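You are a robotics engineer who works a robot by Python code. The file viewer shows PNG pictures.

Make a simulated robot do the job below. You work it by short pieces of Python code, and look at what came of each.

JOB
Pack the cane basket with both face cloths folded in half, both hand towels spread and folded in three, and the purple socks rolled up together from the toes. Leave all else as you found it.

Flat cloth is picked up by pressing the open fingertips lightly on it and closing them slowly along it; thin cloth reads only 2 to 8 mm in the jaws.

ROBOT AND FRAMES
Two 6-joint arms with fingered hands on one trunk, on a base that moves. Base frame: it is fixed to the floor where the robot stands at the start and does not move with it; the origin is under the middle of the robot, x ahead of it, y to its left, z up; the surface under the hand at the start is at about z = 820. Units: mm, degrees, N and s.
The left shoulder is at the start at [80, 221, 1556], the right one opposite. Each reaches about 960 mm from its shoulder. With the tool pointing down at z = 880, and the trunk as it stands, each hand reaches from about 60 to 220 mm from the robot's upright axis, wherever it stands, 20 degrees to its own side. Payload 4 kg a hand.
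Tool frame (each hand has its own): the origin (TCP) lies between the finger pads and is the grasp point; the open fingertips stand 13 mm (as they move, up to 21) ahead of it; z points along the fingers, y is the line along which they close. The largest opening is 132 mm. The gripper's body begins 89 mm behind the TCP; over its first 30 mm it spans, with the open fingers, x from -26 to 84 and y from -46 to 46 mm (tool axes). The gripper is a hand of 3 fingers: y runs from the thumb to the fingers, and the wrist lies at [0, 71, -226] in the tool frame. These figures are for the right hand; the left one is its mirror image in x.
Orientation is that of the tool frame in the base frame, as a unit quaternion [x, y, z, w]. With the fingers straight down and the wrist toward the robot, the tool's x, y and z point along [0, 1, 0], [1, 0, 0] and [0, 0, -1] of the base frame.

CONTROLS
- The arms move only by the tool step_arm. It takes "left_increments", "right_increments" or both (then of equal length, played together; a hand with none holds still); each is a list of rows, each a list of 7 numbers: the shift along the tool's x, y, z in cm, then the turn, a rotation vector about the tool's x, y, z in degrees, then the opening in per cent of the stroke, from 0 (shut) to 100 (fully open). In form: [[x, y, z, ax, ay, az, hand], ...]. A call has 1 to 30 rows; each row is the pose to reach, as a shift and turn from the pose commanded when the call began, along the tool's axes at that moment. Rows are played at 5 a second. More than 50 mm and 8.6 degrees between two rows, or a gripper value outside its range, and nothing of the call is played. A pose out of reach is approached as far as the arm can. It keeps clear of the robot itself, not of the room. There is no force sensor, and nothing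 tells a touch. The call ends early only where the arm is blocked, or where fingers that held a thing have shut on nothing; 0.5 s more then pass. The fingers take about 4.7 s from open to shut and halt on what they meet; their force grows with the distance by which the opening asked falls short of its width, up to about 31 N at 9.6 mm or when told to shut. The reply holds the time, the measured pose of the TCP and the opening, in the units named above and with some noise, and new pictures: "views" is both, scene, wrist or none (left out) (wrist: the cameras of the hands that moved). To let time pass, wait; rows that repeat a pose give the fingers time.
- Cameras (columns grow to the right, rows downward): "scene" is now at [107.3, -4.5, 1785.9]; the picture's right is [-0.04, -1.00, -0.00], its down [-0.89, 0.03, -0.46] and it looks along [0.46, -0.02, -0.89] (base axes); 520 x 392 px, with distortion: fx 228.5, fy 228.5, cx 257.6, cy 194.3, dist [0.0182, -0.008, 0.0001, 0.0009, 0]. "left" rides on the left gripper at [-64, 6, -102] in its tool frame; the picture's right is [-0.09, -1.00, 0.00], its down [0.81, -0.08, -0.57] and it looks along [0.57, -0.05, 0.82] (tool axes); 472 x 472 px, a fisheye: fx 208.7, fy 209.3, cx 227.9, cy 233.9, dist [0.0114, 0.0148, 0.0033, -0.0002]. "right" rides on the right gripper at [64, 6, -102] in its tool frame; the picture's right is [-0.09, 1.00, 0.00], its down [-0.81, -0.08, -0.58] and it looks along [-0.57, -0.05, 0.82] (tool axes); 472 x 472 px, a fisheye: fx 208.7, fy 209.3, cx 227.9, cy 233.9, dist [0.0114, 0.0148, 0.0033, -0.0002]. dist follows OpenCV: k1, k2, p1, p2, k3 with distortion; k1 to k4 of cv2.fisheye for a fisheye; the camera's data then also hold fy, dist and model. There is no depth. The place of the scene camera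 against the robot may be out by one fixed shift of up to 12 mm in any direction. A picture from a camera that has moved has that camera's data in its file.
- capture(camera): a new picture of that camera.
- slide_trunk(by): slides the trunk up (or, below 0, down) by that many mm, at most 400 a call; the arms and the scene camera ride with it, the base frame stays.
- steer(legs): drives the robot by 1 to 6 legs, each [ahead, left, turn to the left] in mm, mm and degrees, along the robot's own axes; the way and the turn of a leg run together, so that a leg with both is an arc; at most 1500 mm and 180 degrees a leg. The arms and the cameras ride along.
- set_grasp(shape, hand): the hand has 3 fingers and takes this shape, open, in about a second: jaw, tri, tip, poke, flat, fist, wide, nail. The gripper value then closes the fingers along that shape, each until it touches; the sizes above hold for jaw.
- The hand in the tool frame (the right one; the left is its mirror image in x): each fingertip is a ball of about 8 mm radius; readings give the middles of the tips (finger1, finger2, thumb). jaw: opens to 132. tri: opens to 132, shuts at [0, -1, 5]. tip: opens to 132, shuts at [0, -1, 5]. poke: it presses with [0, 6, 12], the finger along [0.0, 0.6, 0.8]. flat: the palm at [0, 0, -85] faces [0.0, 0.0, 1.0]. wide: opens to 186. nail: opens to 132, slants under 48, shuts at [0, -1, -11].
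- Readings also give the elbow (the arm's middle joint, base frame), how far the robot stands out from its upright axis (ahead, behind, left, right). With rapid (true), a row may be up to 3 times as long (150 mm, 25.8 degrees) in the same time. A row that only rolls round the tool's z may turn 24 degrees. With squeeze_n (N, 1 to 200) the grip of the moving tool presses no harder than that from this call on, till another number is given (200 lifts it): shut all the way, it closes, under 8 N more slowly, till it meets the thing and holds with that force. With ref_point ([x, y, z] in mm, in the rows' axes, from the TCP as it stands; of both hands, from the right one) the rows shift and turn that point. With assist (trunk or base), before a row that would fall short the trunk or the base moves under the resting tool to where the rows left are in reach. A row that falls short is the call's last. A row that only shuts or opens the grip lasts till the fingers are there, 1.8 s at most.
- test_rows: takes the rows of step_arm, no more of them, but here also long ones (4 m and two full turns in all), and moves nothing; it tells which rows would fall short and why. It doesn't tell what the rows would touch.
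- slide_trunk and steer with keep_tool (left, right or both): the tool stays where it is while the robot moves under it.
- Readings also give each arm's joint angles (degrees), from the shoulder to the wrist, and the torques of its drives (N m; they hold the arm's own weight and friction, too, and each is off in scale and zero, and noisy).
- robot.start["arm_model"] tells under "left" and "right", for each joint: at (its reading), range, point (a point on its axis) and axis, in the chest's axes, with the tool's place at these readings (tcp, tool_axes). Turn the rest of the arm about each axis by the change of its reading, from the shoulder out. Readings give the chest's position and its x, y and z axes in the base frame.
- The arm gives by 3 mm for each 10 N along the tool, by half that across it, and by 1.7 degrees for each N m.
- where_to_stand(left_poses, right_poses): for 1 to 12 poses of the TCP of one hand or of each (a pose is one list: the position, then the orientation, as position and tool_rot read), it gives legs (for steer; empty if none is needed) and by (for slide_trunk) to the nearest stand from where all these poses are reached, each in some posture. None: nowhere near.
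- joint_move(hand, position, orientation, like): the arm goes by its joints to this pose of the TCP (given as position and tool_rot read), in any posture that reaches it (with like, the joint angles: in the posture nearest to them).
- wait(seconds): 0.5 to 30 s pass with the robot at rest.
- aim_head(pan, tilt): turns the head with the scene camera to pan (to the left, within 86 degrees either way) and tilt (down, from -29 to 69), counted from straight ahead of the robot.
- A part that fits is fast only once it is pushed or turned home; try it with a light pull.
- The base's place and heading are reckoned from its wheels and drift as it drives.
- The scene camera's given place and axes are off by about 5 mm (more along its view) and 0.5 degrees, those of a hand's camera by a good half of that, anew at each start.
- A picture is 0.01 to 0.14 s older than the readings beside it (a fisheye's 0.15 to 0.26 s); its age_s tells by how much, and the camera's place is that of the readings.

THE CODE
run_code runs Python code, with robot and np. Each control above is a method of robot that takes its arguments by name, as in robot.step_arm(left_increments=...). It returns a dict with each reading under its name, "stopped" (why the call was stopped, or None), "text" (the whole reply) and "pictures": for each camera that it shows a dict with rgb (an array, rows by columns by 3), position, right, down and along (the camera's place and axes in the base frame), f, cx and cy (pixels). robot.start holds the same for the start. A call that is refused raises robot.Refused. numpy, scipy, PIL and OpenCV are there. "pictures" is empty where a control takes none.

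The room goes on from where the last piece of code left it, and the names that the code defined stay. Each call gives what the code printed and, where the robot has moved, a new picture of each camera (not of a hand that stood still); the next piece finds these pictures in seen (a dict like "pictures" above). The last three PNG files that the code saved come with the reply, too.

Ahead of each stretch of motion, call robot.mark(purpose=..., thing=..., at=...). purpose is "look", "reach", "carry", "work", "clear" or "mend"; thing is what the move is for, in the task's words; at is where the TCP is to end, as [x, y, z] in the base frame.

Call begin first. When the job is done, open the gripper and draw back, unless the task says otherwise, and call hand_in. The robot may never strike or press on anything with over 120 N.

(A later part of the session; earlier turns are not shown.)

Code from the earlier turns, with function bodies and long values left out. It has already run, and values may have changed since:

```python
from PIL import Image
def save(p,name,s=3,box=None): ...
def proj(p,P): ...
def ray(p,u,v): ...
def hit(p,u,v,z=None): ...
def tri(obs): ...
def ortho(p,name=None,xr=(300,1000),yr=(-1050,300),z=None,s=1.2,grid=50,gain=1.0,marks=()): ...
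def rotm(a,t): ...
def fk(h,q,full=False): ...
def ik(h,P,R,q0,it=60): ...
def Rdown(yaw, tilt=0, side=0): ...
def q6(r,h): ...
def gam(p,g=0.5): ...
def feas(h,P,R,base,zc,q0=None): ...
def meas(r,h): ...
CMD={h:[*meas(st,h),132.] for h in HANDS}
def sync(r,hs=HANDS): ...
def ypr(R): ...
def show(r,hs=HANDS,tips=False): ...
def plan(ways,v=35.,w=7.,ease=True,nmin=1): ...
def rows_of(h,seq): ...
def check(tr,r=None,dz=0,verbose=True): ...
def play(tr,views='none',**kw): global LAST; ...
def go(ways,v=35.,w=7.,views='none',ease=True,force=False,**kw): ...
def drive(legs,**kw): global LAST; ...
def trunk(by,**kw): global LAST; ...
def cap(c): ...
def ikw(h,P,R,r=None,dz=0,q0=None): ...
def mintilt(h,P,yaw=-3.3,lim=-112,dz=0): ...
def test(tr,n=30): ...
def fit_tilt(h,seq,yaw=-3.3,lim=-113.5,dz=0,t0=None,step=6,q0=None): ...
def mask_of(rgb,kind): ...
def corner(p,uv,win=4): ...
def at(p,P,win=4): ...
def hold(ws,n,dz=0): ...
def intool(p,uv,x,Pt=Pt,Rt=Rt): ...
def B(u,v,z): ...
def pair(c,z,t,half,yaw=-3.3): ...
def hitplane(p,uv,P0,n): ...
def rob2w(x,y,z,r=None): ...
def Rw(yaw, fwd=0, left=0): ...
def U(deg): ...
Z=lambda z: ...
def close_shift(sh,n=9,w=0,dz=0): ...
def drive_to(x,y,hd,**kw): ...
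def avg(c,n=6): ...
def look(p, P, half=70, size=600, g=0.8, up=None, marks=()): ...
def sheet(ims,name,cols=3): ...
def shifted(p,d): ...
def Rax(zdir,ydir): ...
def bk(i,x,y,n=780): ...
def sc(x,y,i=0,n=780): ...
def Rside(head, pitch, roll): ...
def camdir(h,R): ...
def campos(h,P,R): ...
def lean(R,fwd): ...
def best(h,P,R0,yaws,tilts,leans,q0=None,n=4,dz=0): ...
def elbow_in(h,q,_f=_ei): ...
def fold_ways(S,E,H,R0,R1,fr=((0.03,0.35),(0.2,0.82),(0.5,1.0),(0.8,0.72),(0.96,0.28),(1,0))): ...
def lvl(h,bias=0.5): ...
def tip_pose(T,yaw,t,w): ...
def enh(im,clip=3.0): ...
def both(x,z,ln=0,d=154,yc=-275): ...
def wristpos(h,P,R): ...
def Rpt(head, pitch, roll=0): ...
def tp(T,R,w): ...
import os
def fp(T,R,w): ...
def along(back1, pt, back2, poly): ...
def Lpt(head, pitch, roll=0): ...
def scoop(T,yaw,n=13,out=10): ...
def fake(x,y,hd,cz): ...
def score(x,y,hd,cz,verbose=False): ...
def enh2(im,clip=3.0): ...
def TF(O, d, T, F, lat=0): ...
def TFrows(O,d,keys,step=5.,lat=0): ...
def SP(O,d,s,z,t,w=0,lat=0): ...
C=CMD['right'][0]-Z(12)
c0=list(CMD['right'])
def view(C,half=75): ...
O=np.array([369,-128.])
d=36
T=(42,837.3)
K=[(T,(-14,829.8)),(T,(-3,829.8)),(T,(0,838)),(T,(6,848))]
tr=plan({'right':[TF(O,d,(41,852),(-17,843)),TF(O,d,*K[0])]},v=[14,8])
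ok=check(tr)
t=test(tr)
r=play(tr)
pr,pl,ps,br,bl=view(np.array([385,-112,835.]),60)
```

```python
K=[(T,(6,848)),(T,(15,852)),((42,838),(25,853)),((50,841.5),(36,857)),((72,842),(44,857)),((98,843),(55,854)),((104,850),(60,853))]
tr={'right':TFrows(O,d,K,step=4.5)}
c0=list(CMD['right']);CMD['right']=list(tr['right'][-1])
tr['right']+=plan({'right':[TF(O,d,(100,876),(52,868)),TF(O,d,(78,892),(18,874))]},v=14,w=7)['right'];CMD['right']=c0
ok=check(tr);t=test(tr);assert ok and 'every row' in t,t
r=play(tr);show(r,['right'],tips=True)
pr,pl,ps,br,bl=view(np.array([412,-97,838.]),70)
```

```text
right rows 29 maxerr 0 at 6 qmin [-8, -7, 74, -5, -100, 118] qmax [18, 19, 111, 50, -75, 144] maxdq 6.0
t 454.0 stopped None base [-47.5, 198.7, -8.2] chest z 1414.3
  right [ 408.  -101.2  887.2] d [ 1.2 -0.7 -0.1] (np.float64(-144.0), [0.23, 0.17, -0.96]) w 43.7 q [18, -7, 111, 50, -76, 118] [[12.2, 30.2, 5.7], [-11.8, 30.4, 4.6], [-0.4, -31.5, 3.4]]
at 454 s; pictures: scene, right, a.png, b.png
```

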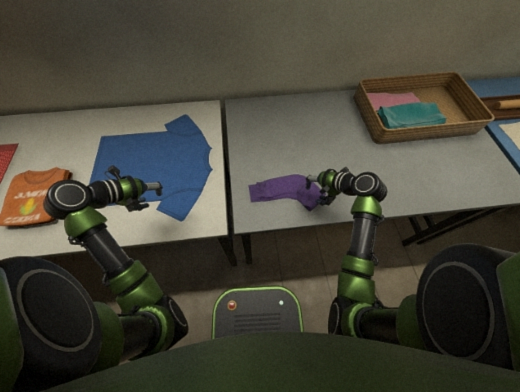

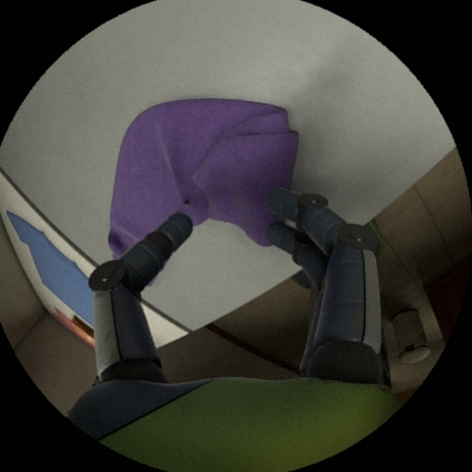

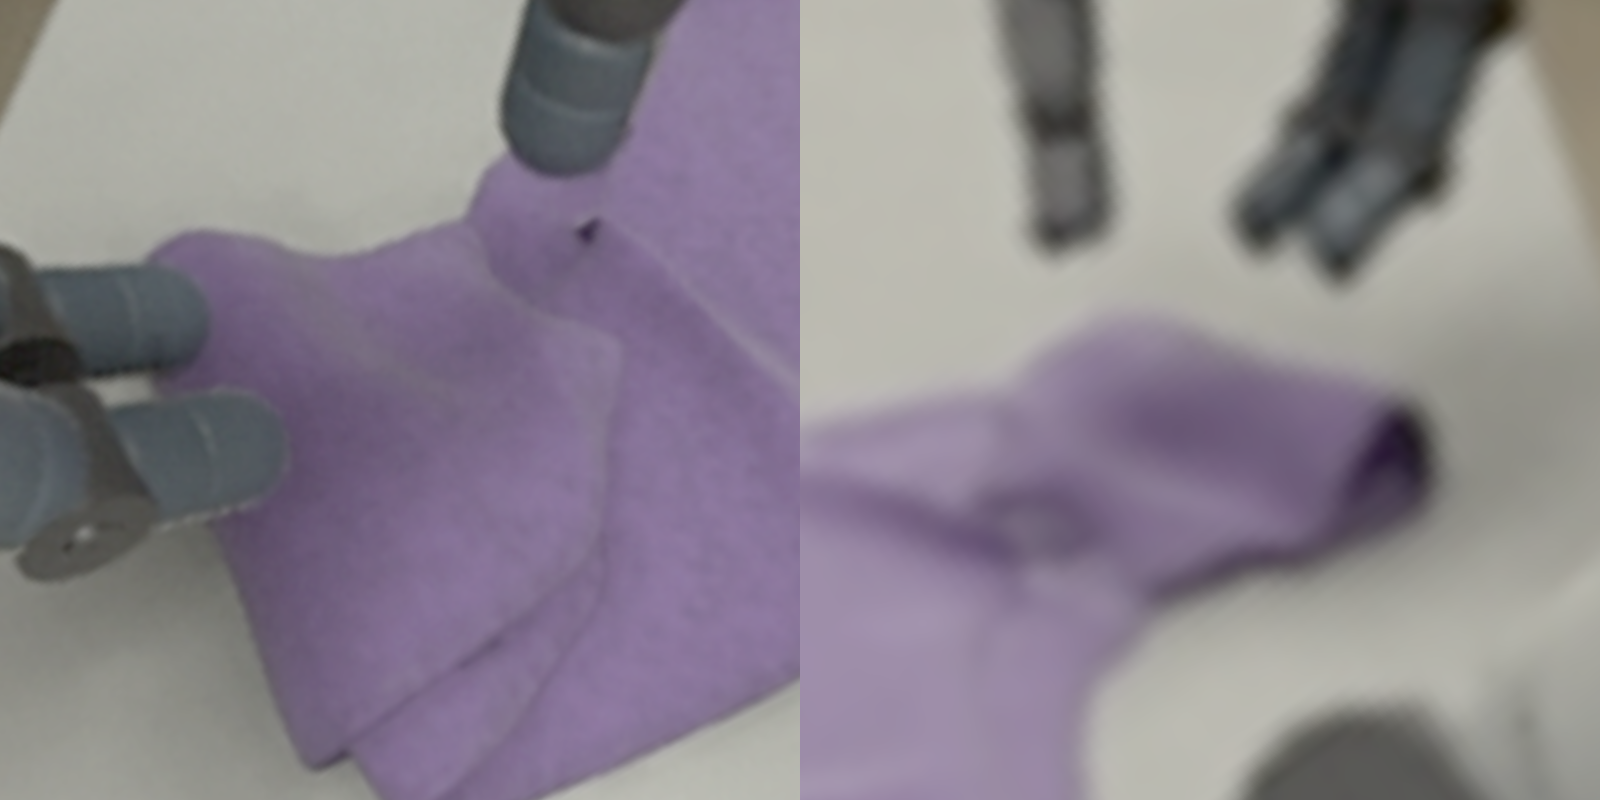

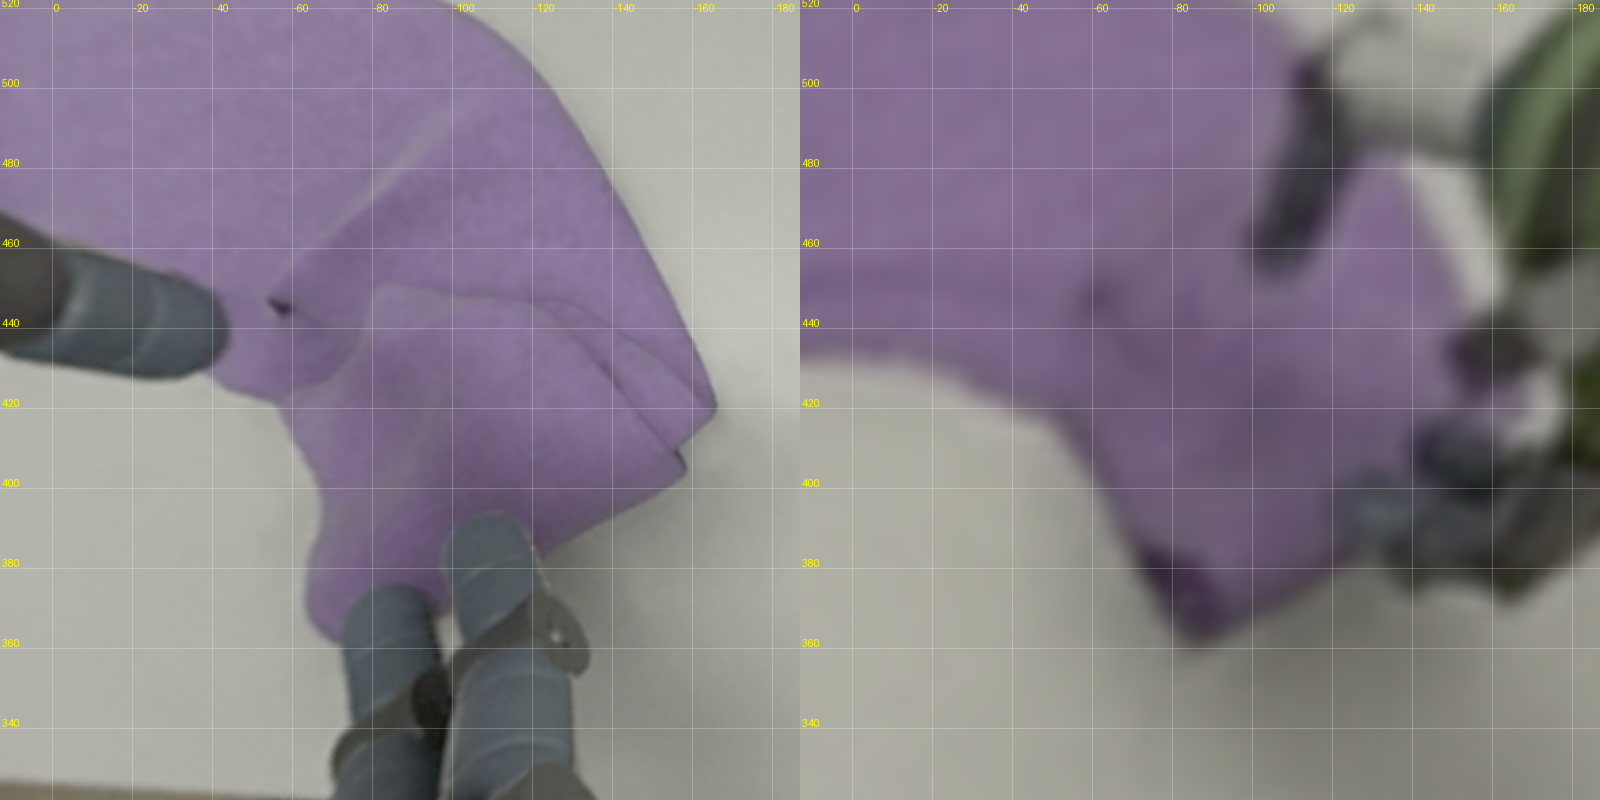

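```python
O=np.array([382,-116.]);d=30
T=(40,837.3)
K=[(T,(-15,829.8)),(T,(0,829.8)),(T,(7,836)),((40,838),(16,843)),((39,839),(23,845))]
robot.mark(purpose='mend',thing='purple socks',at=np.round(TF(O,d,*K[-1])[0]).tolist())
tr=plan({'right':[TF(O,d,(40,858),(-19,848)),TF(O,d,*K[0])]},v=[14,8])
tr['right']+=TFrows(O,d,K,step=4)
ok=check(tr);t=test(tr);assert ok and 'every row' in t,t
r=play(tr,squeeze_n=200);show(r,['right'],tips=True)
pr,pl,ps,br,bl=view(np.array([408,-101,840.]),60);os.remove('b.png')
```

```text
right rows 19 maxerr 0 at 1 qmin [0, -9, 95, 12, -87, 118] qmax [18, 7, 111, 48, -68, 143] maxdq 5.0
t 458.4 stopped None base [-47.5, 198.7, -8.2] chest z 1414.3
  right [ 411.3 -100.1  846.1] d [ 1.1 -0.4 -0.1] (np.float64(-150.0), [-0.3, -0.17, -0.94]) w 13.3 q [0, 6, 96, 12, -87, 143] [[12.4, 12.2, 3.9], [-11.9, 12.2, 3.8], [0.0, -6.4, 0.1]]
at 458 s; pictures: scene, right, a.png
```

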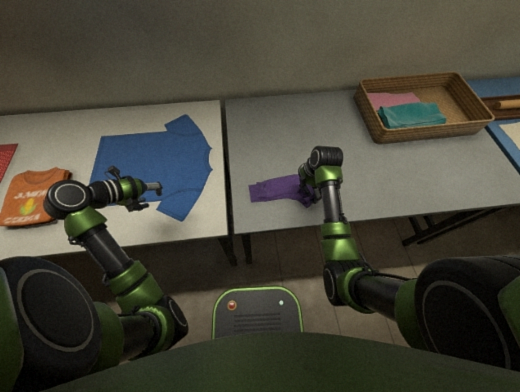

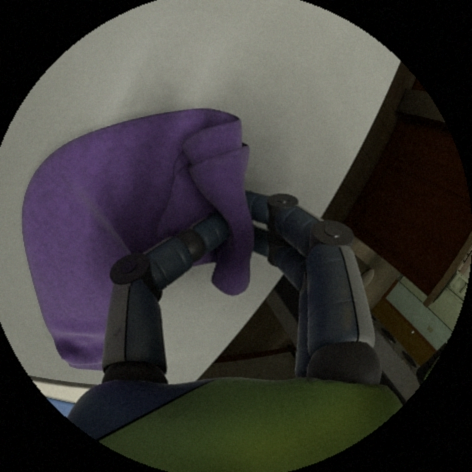

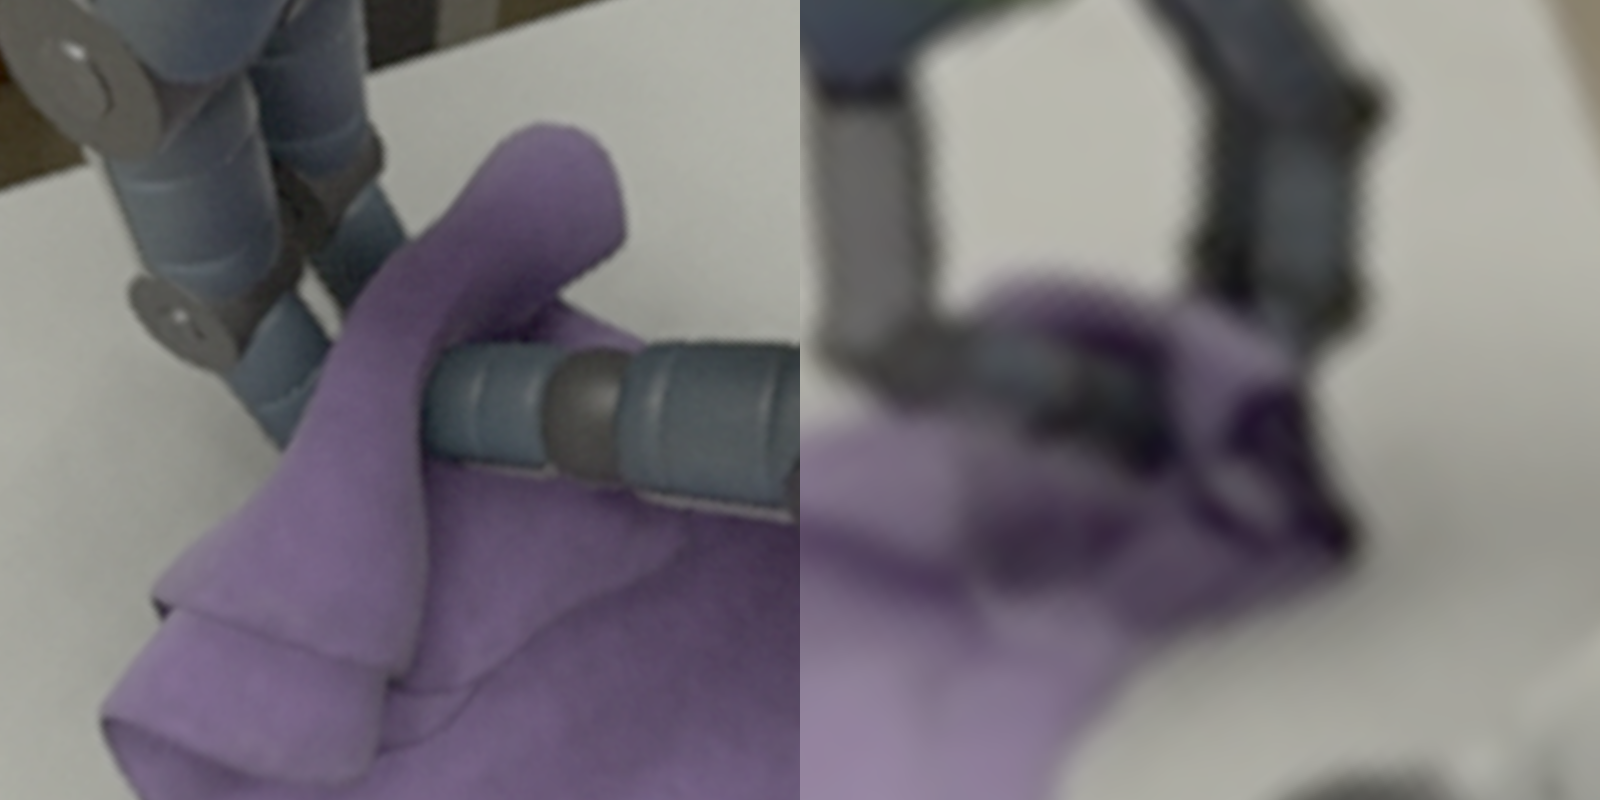

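```python
def SY(O,d,s,z,t,dd,w=0,lat=0): return (np.r_[np.array(O[:2],float)+U(d)[:2]*s+U(d+90)[:2]*lat,z],Rdown(dd-180,t),w)
robot.mark(purpose='work',thing='purple socks',at=np.round(SY(O,d,108,854,-46,46)[0]).tolist())
tr=plan({'right':[SY(O,d,41,870,-20,31),SY(O,d,68,885,-30,36),SY(O,d,96,872,-42,43,0,2),SY(O,d,108,854,-46,46,0,4)]},v=13,w=7)
assert check(tr)
r=play(tr);show(r,['right'],tips=True)
pr,pl,ps,br,bl=view(np.array([460,-70,840.]),70)
```

```text
right rows 10 maxerr 0 at 9 qmin [-14, 7, 61, -4, -98, 140] qmax [0, 28, 97, 12, -88, 143] maxdq 8.0
t 460.9 stopped None base [-47.5, 198.7, -8.2] chest z 1414.3
  right [474.  -59.  853.2] d [ 0.5 -0.5 -0.8] (np.float64(-133.8), [-0.51, -0.51, -0.69]) w 13.4 q [-14, 28, 62, -4, -95, 140] [[12.4, 12.2, 3.9], [-11.9, 12.2, 3.8], [0.4, -6.8, -1.0]]
at 461 s; pictures: scene, right, a.png, b.png
```

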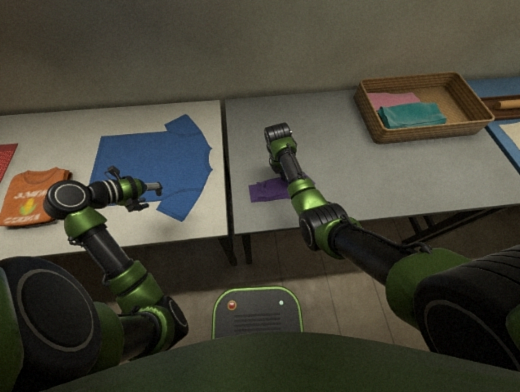

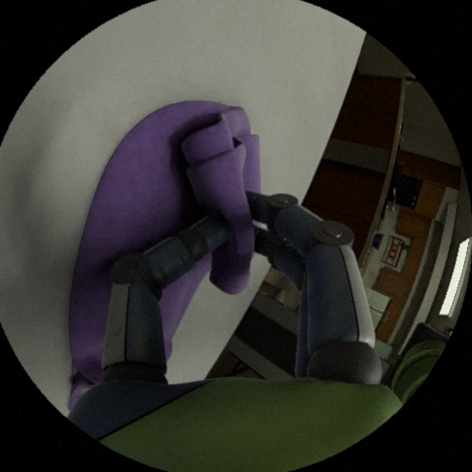

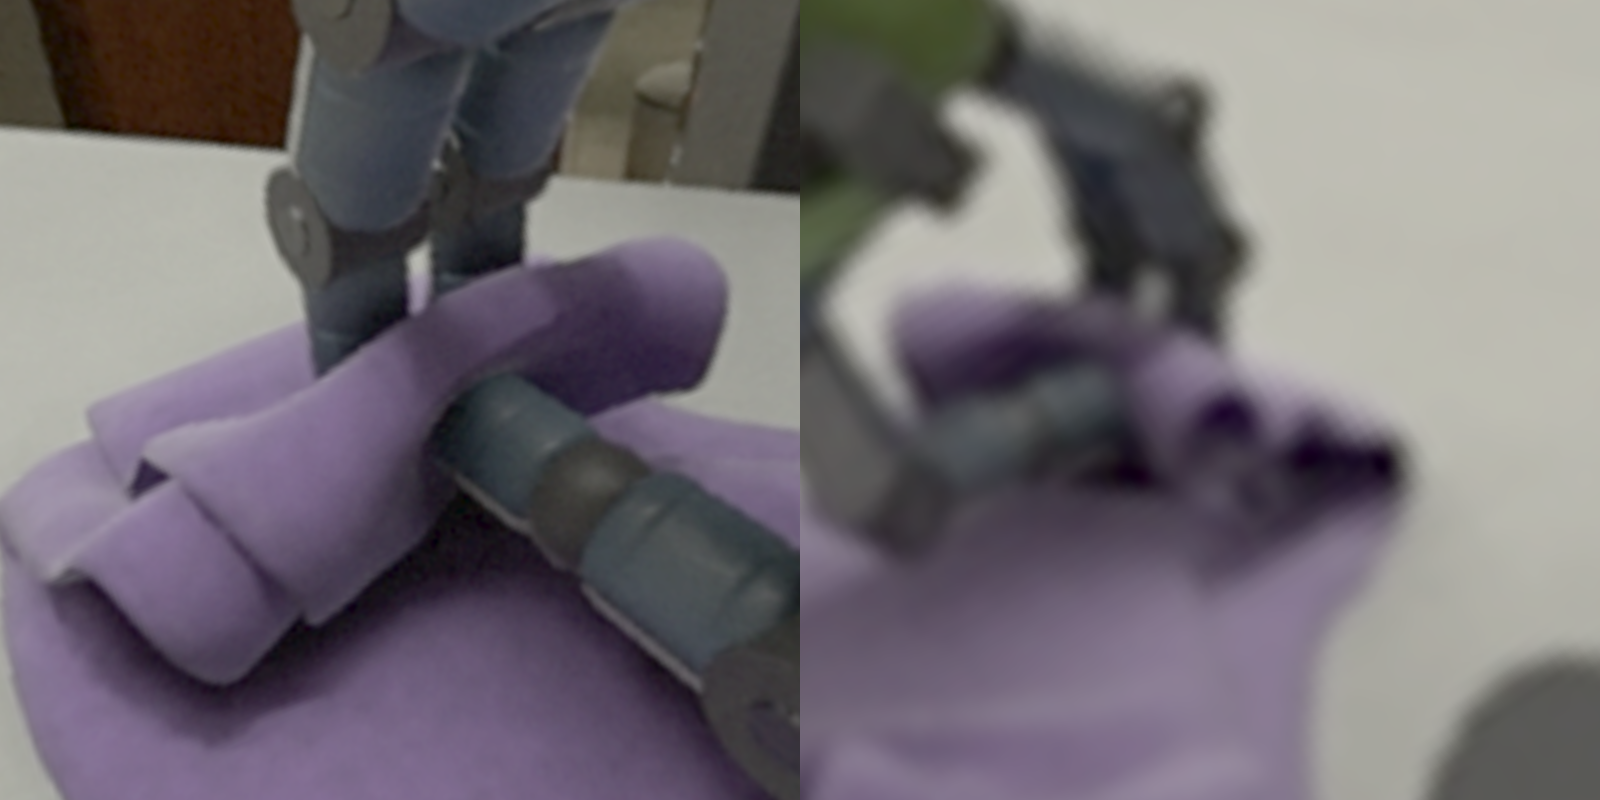

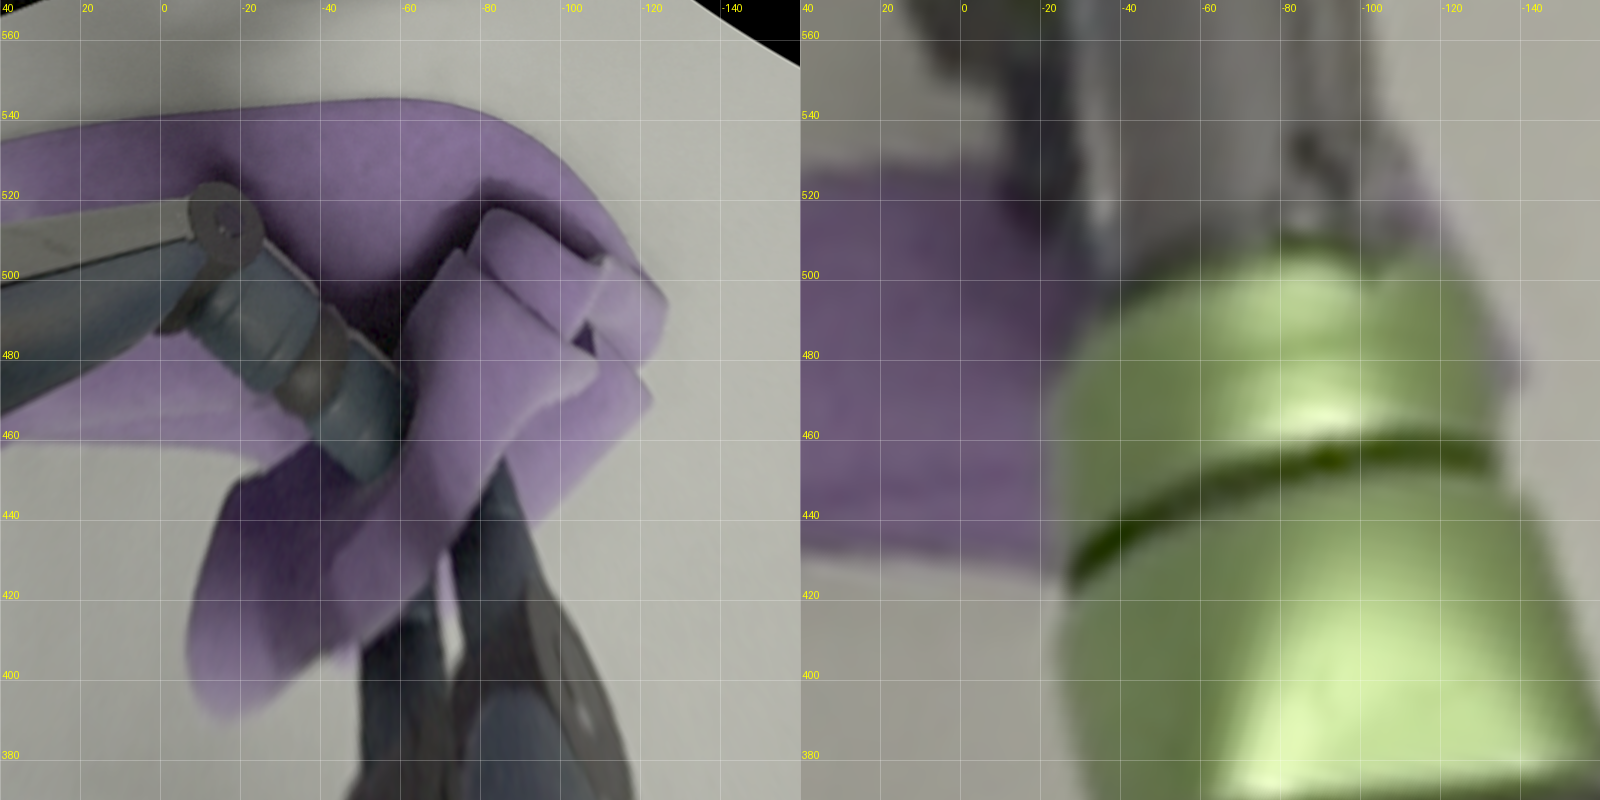

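```python
O=CMD['right'][0][:2].copy();d=46
K=[((3,844.5),(-9.2,857)),((24,842.5),(-4,858)),((54,842),(11,854)),((62,848),(19,853))]
tr={'right':TFrows(O,d,K,step=5)}
c0=list(CMD['right']);CMD['right']=list(tr['right'][-1])
tr['right']+=plan({'right':[TF(O,d,(58,876),(12,868)),TF(O,d+4,(20,898),(-42,878))]},v=14,w=7)['right'];CMD['right']=c0
ok=check(tr);t=test(tr);assert ok and 'every row' in t,t
r=play(tr);show(r,['right'],tips=True)
pr,pl,ps,br,bl=view(np.array([470,-65,840.]),75)
```

```text
right rows 22 maxerr 0 at 5 qmin [-13, 3, 67, 0, -93, 112] qmax [12, 26, 100, 54, -75, 138] maxdq 6.0
t 465.8 stopped None base [-47.5, 198.7, -8.2] chest z 1414.3
  right [466.6 -68.5 891.5] d [ 1.  -0.5 -0.8] (np.float64(-130.2), [0.19, 0.23, -0.95]) w 46.9 q [12, 3, 101, 54, -81, 113] [[11.9, 32.1, 5.3], [-11.7, 30.9, 5.8], [-0.8, -33.6, 4.1]]
at 466 s; pictures: scene, right, a.png, b.png
```

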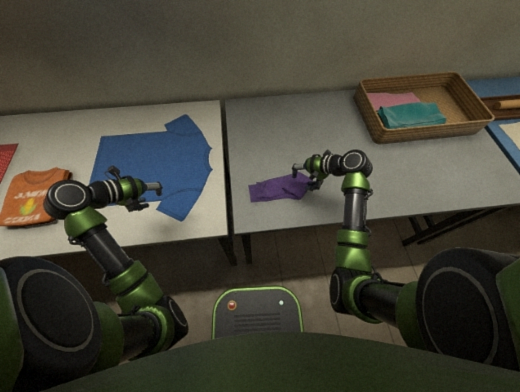

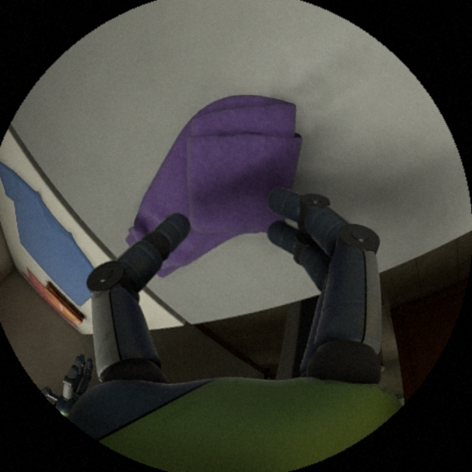

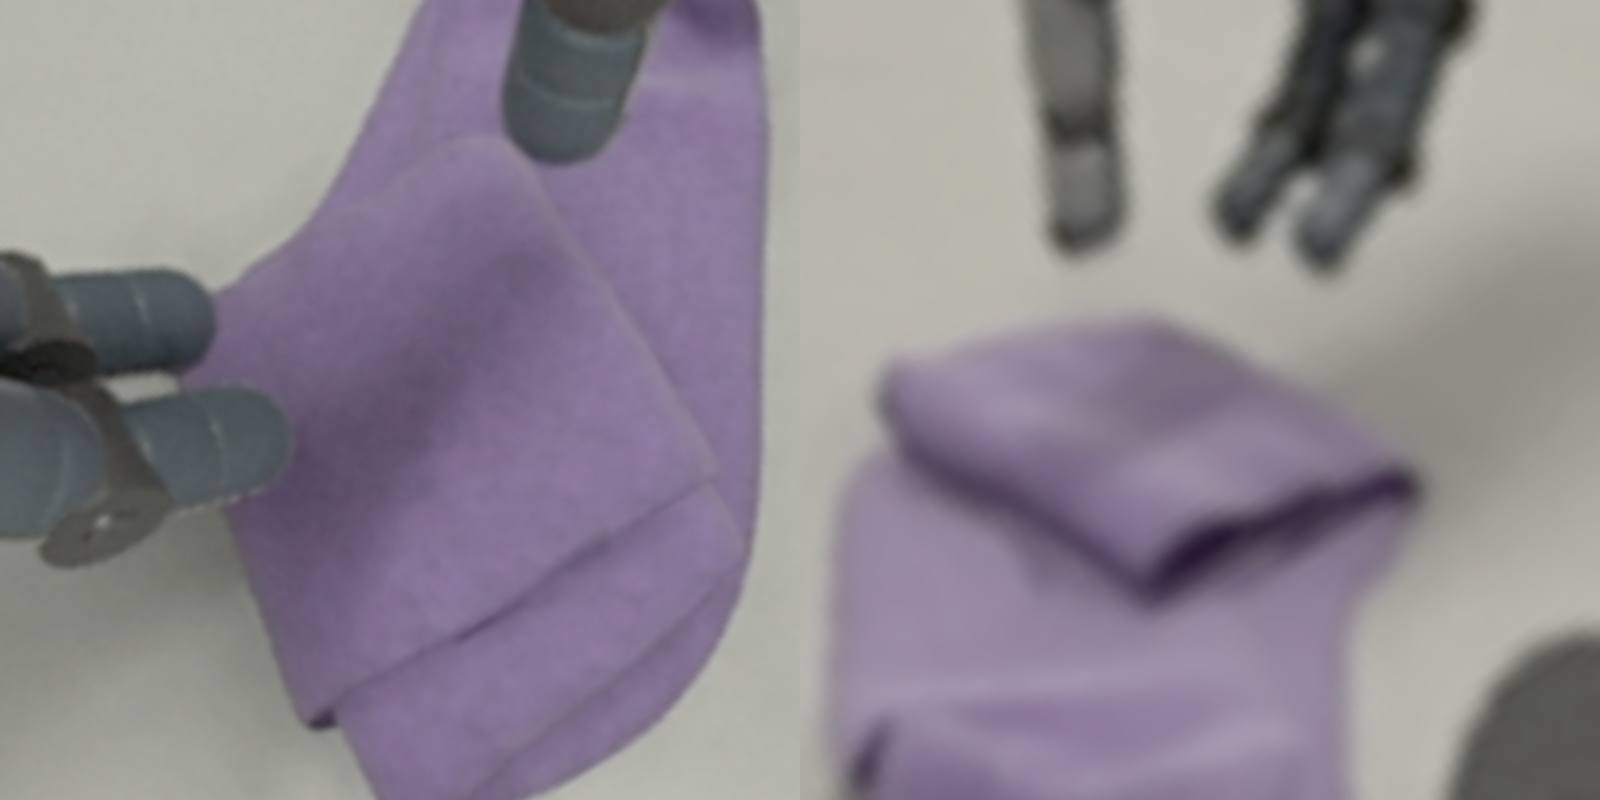

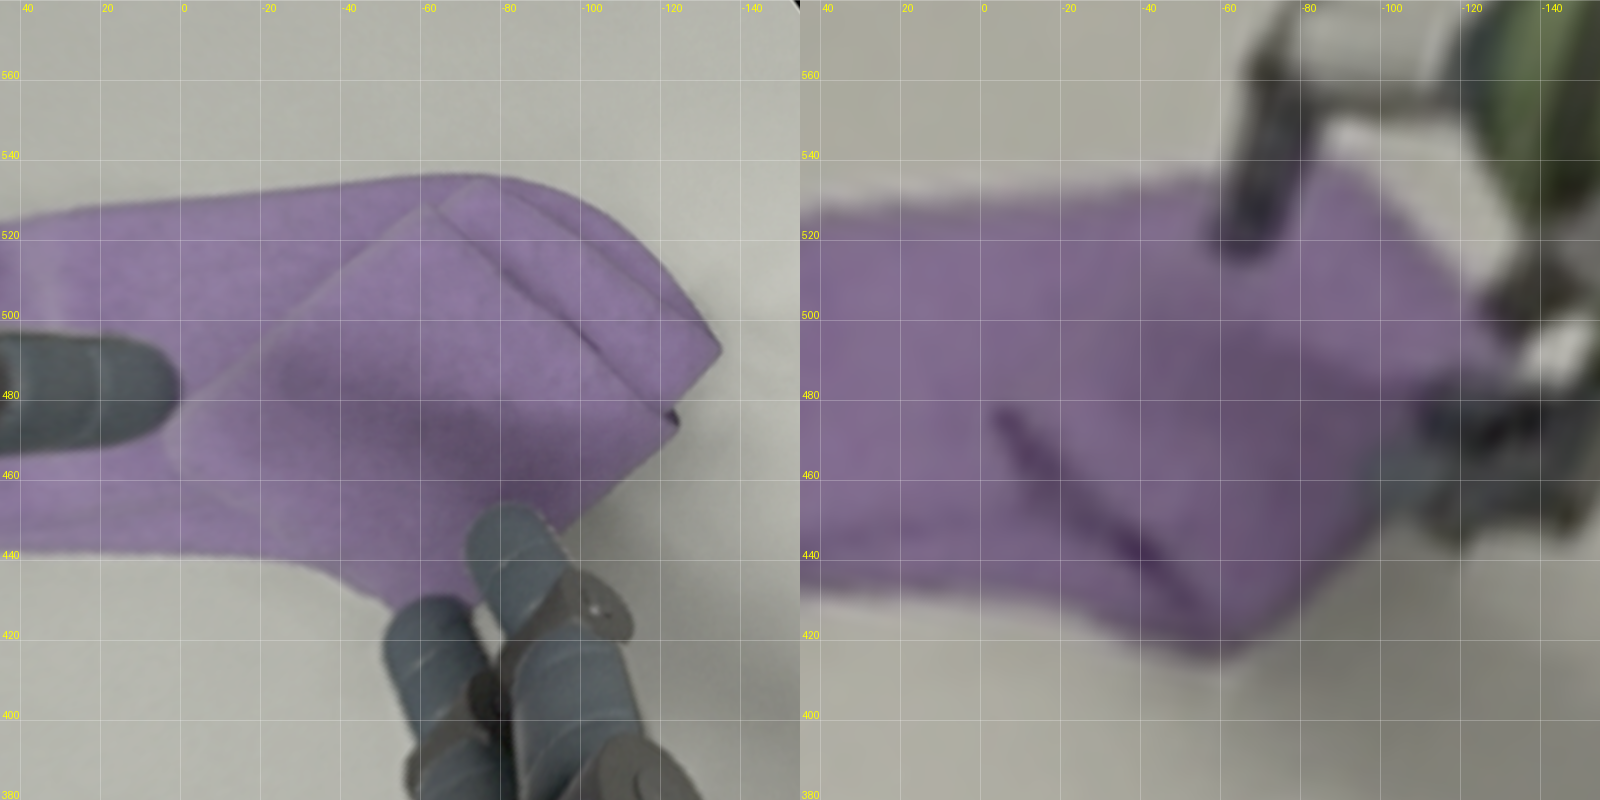

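```python
O=np.array([478,-66.]);d=48
F=(4,843)
K=[((55,837),F),((41,836.5),F),((35,840),F),((27,845),(4,843.5)),((21,847),(4.5,844))]
robot.mark(purpose='work',thing='purple socks',at=np.round(TF(O,d,*K[-1])[0]).tolist())
tr=plan({'right':[TF(O,d,(55,858),(2,860)),TF(O,d,*K[0])]},v=[14,8])
tr['right']+=TFrows(O,d,K,step=4)
ok=check(tr);t=test(tr);assert ok and 'every row' in t,t
r=play(tr);show(r,['right'],tips=True)
pr,pl,ps,br,bl=view(np.array([485,-58,842.]),65);os.remove('b.png')
```

```text
right rows 19 maxerr 0 at 12 qmin [-3, 4, 85, 24, -81, 114] qmax [10, 14, 99, 51, -75, 127] maxdq 6.0
t 470.1 stopped None base [-47.5, 198.7, -8.2] chest z 1414.3
  right [486.6 -57.8 849.5] d [ 0.6 -0.7 -0.4] (np.float64(-132.0), [0.12, 0.13, -0.98]) w 15.7 q [6, 6, 92, 45, -75, 115] [[11.7, 10.2, 2.1], [-11.9, 9.4, 3.1], [0.2, -9.0, -0.9]]
at 470 s; pictures: scene, right, a.png
```

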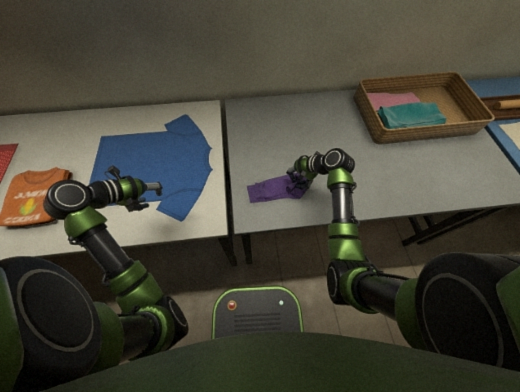

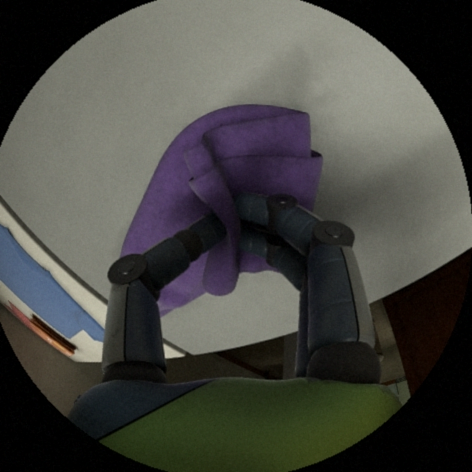

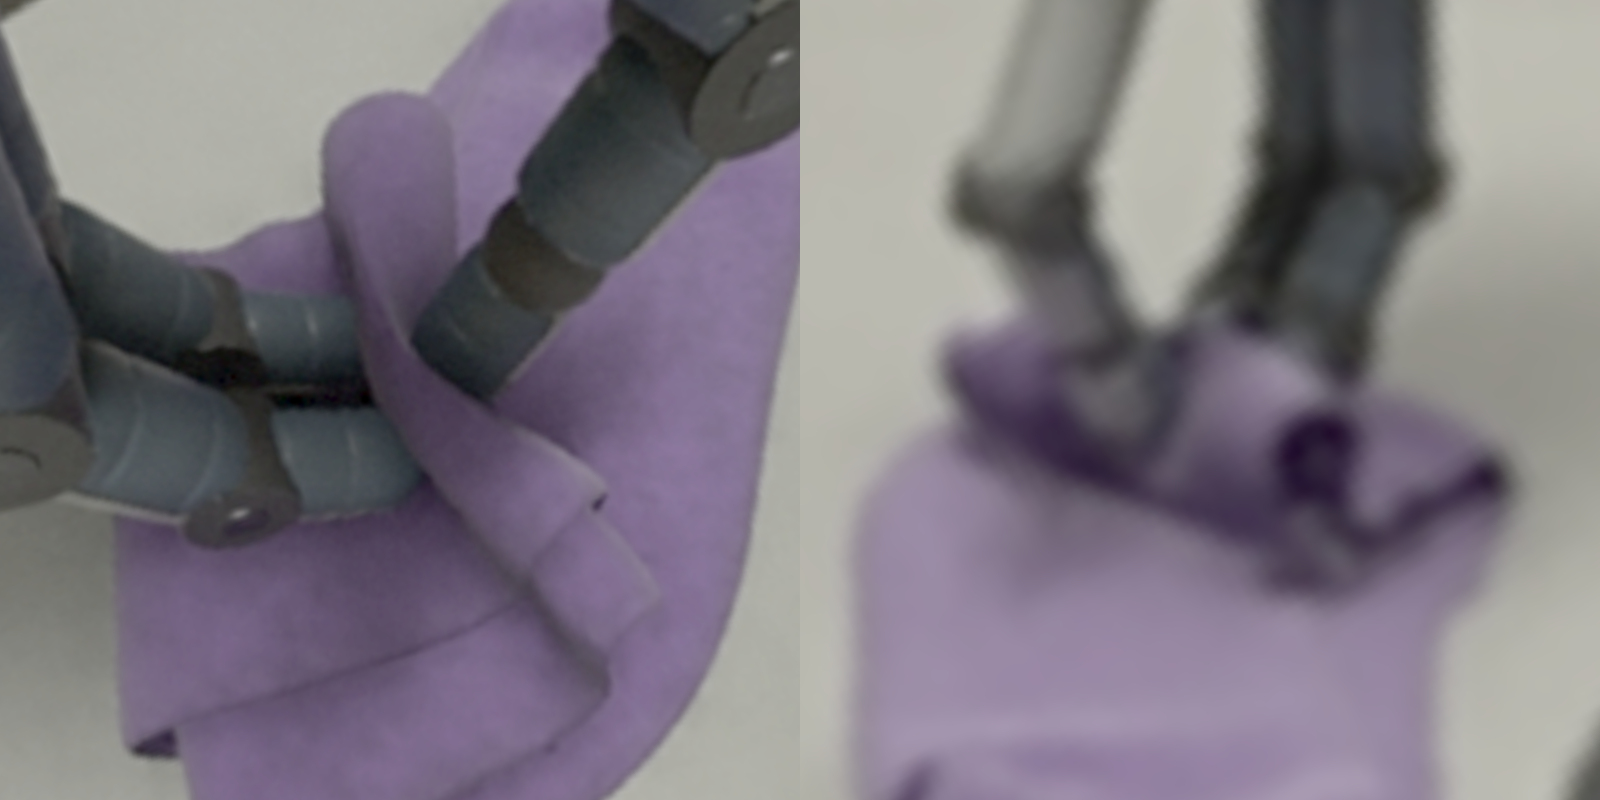

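```python
robot.mark(purpose='work',thing='purple socks',at=np.round(SY(O,d,-43,854,-42,46)[0]).tolist())
tr=plan({'right':[SY(O,d,5,864,-6,48),SY(O,d,-20,868,-26,47),SY(O,d,-43,855,-42,46)]},v=11,w=7)
assert check(tr)
r=play(tr);show(r,['right'],tips=True)
pr,pl,ps,br,bl=view(np.array([447,-100,840.]),70)
```

```text
right rows 10 maxerr 0 at 2 qmin [-9, 7, 73, -1, -96, 117] qmax [5, 21, 92, 42, -76, 134] maxdq 6.0
t 472.7 stopped None base [-47.5, 198.7, -8.2] chest z 1414.3
  right [449.5 -98.3 855. ] d [ 0.3 -0.3  0. ] (np.float64(-133.6), [-0.47, -0.48, -0.74]) w 13.8 q [-9, 21, 74, -1, -97, 134] [[12.0, 12.1, 4.3], [-12.0, 11.8, 4.3], [-0.6, -7.4, 0.6]]
at 476 s; pictures: scene, right, a.png, b.png
```

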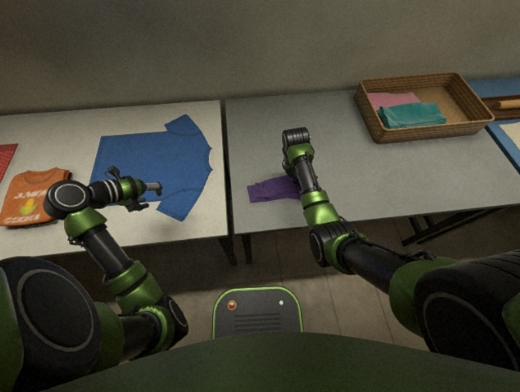

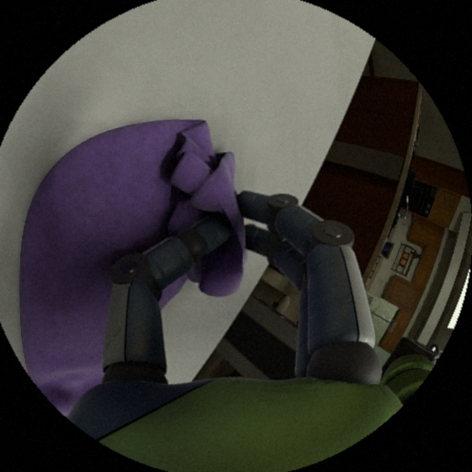

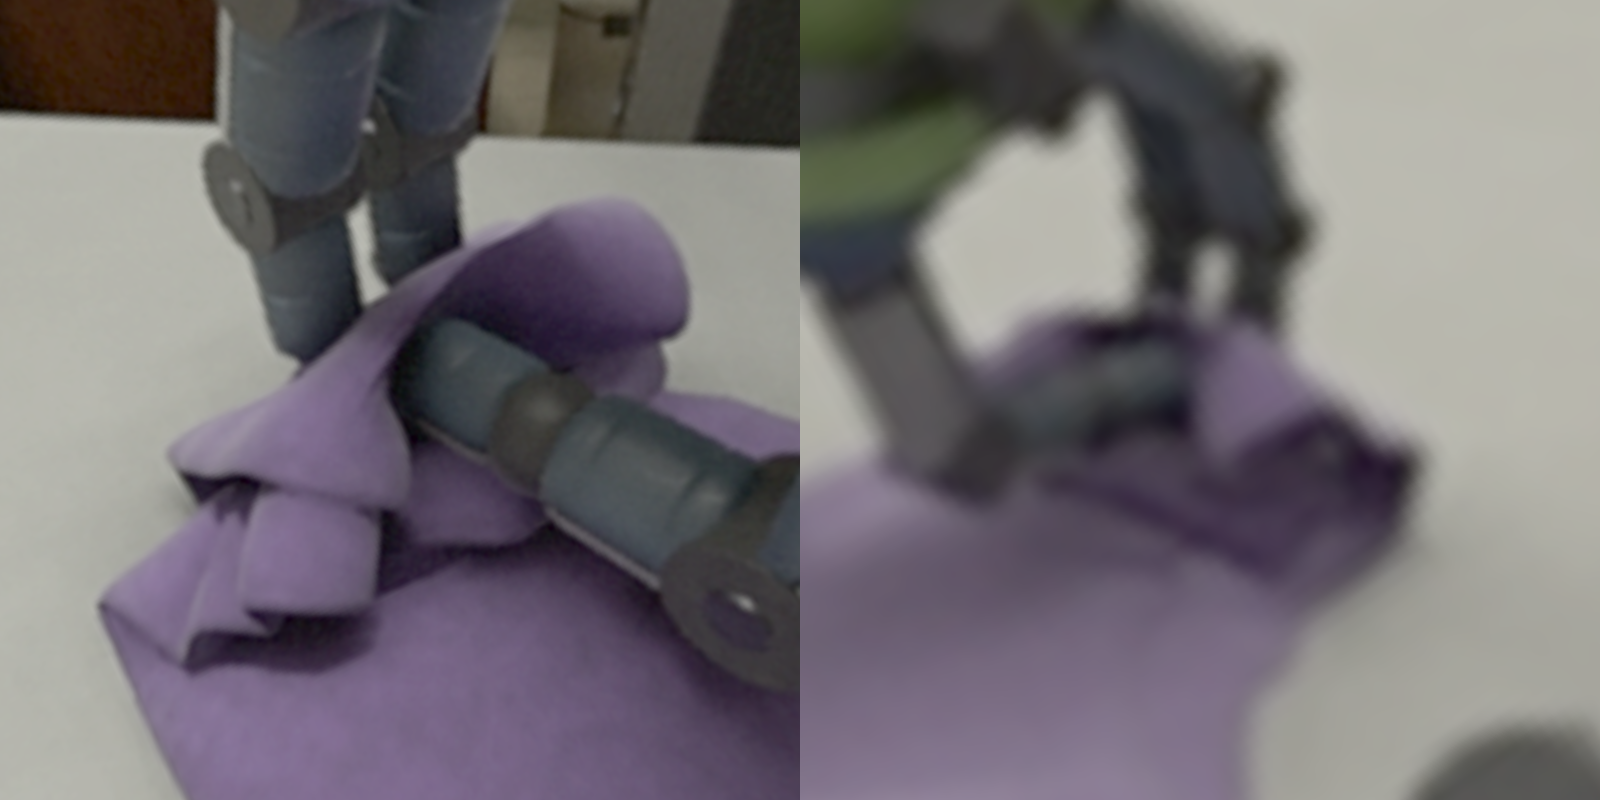

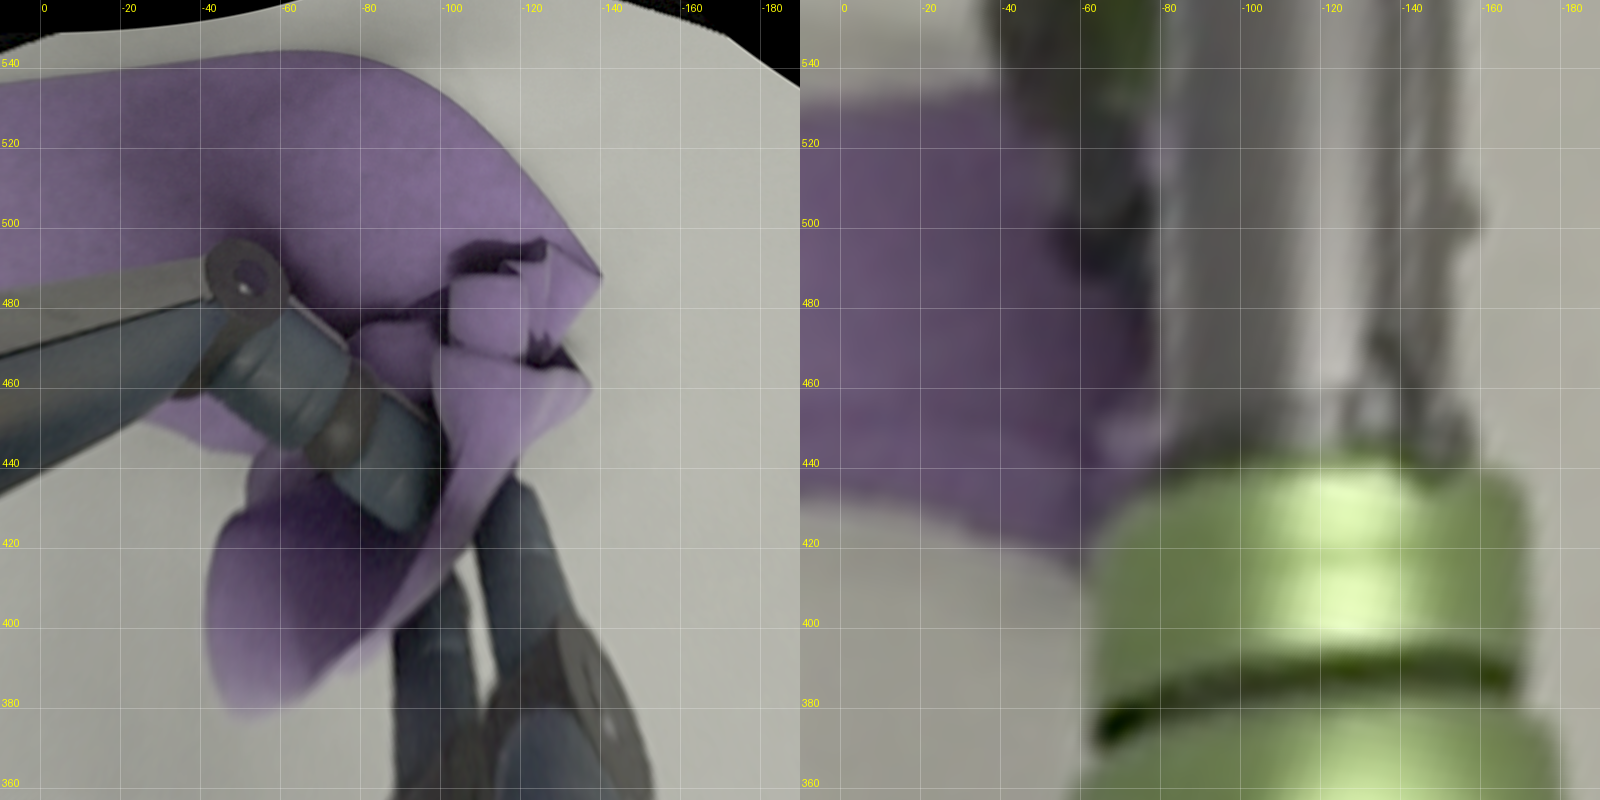

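```python
print(CMD['right'])
pr,pl,ps,br,bl=view(np.array([465,-80,835.]),110)
```

```text
[array([449.22738393, -97.9552275 , 855.        ]), array([[ 7.19339800e-01, -5.16231773e-01, -4.64817177e-01],
       [-6.94658370e-01, -5.34573650e-01, -4.81332277e-01],
       [ 2.77555756e-17,  6.69130606e-01, -7.43144825e-01]]), 0.0]
at 479 s; pictures: a.png, b.png
```

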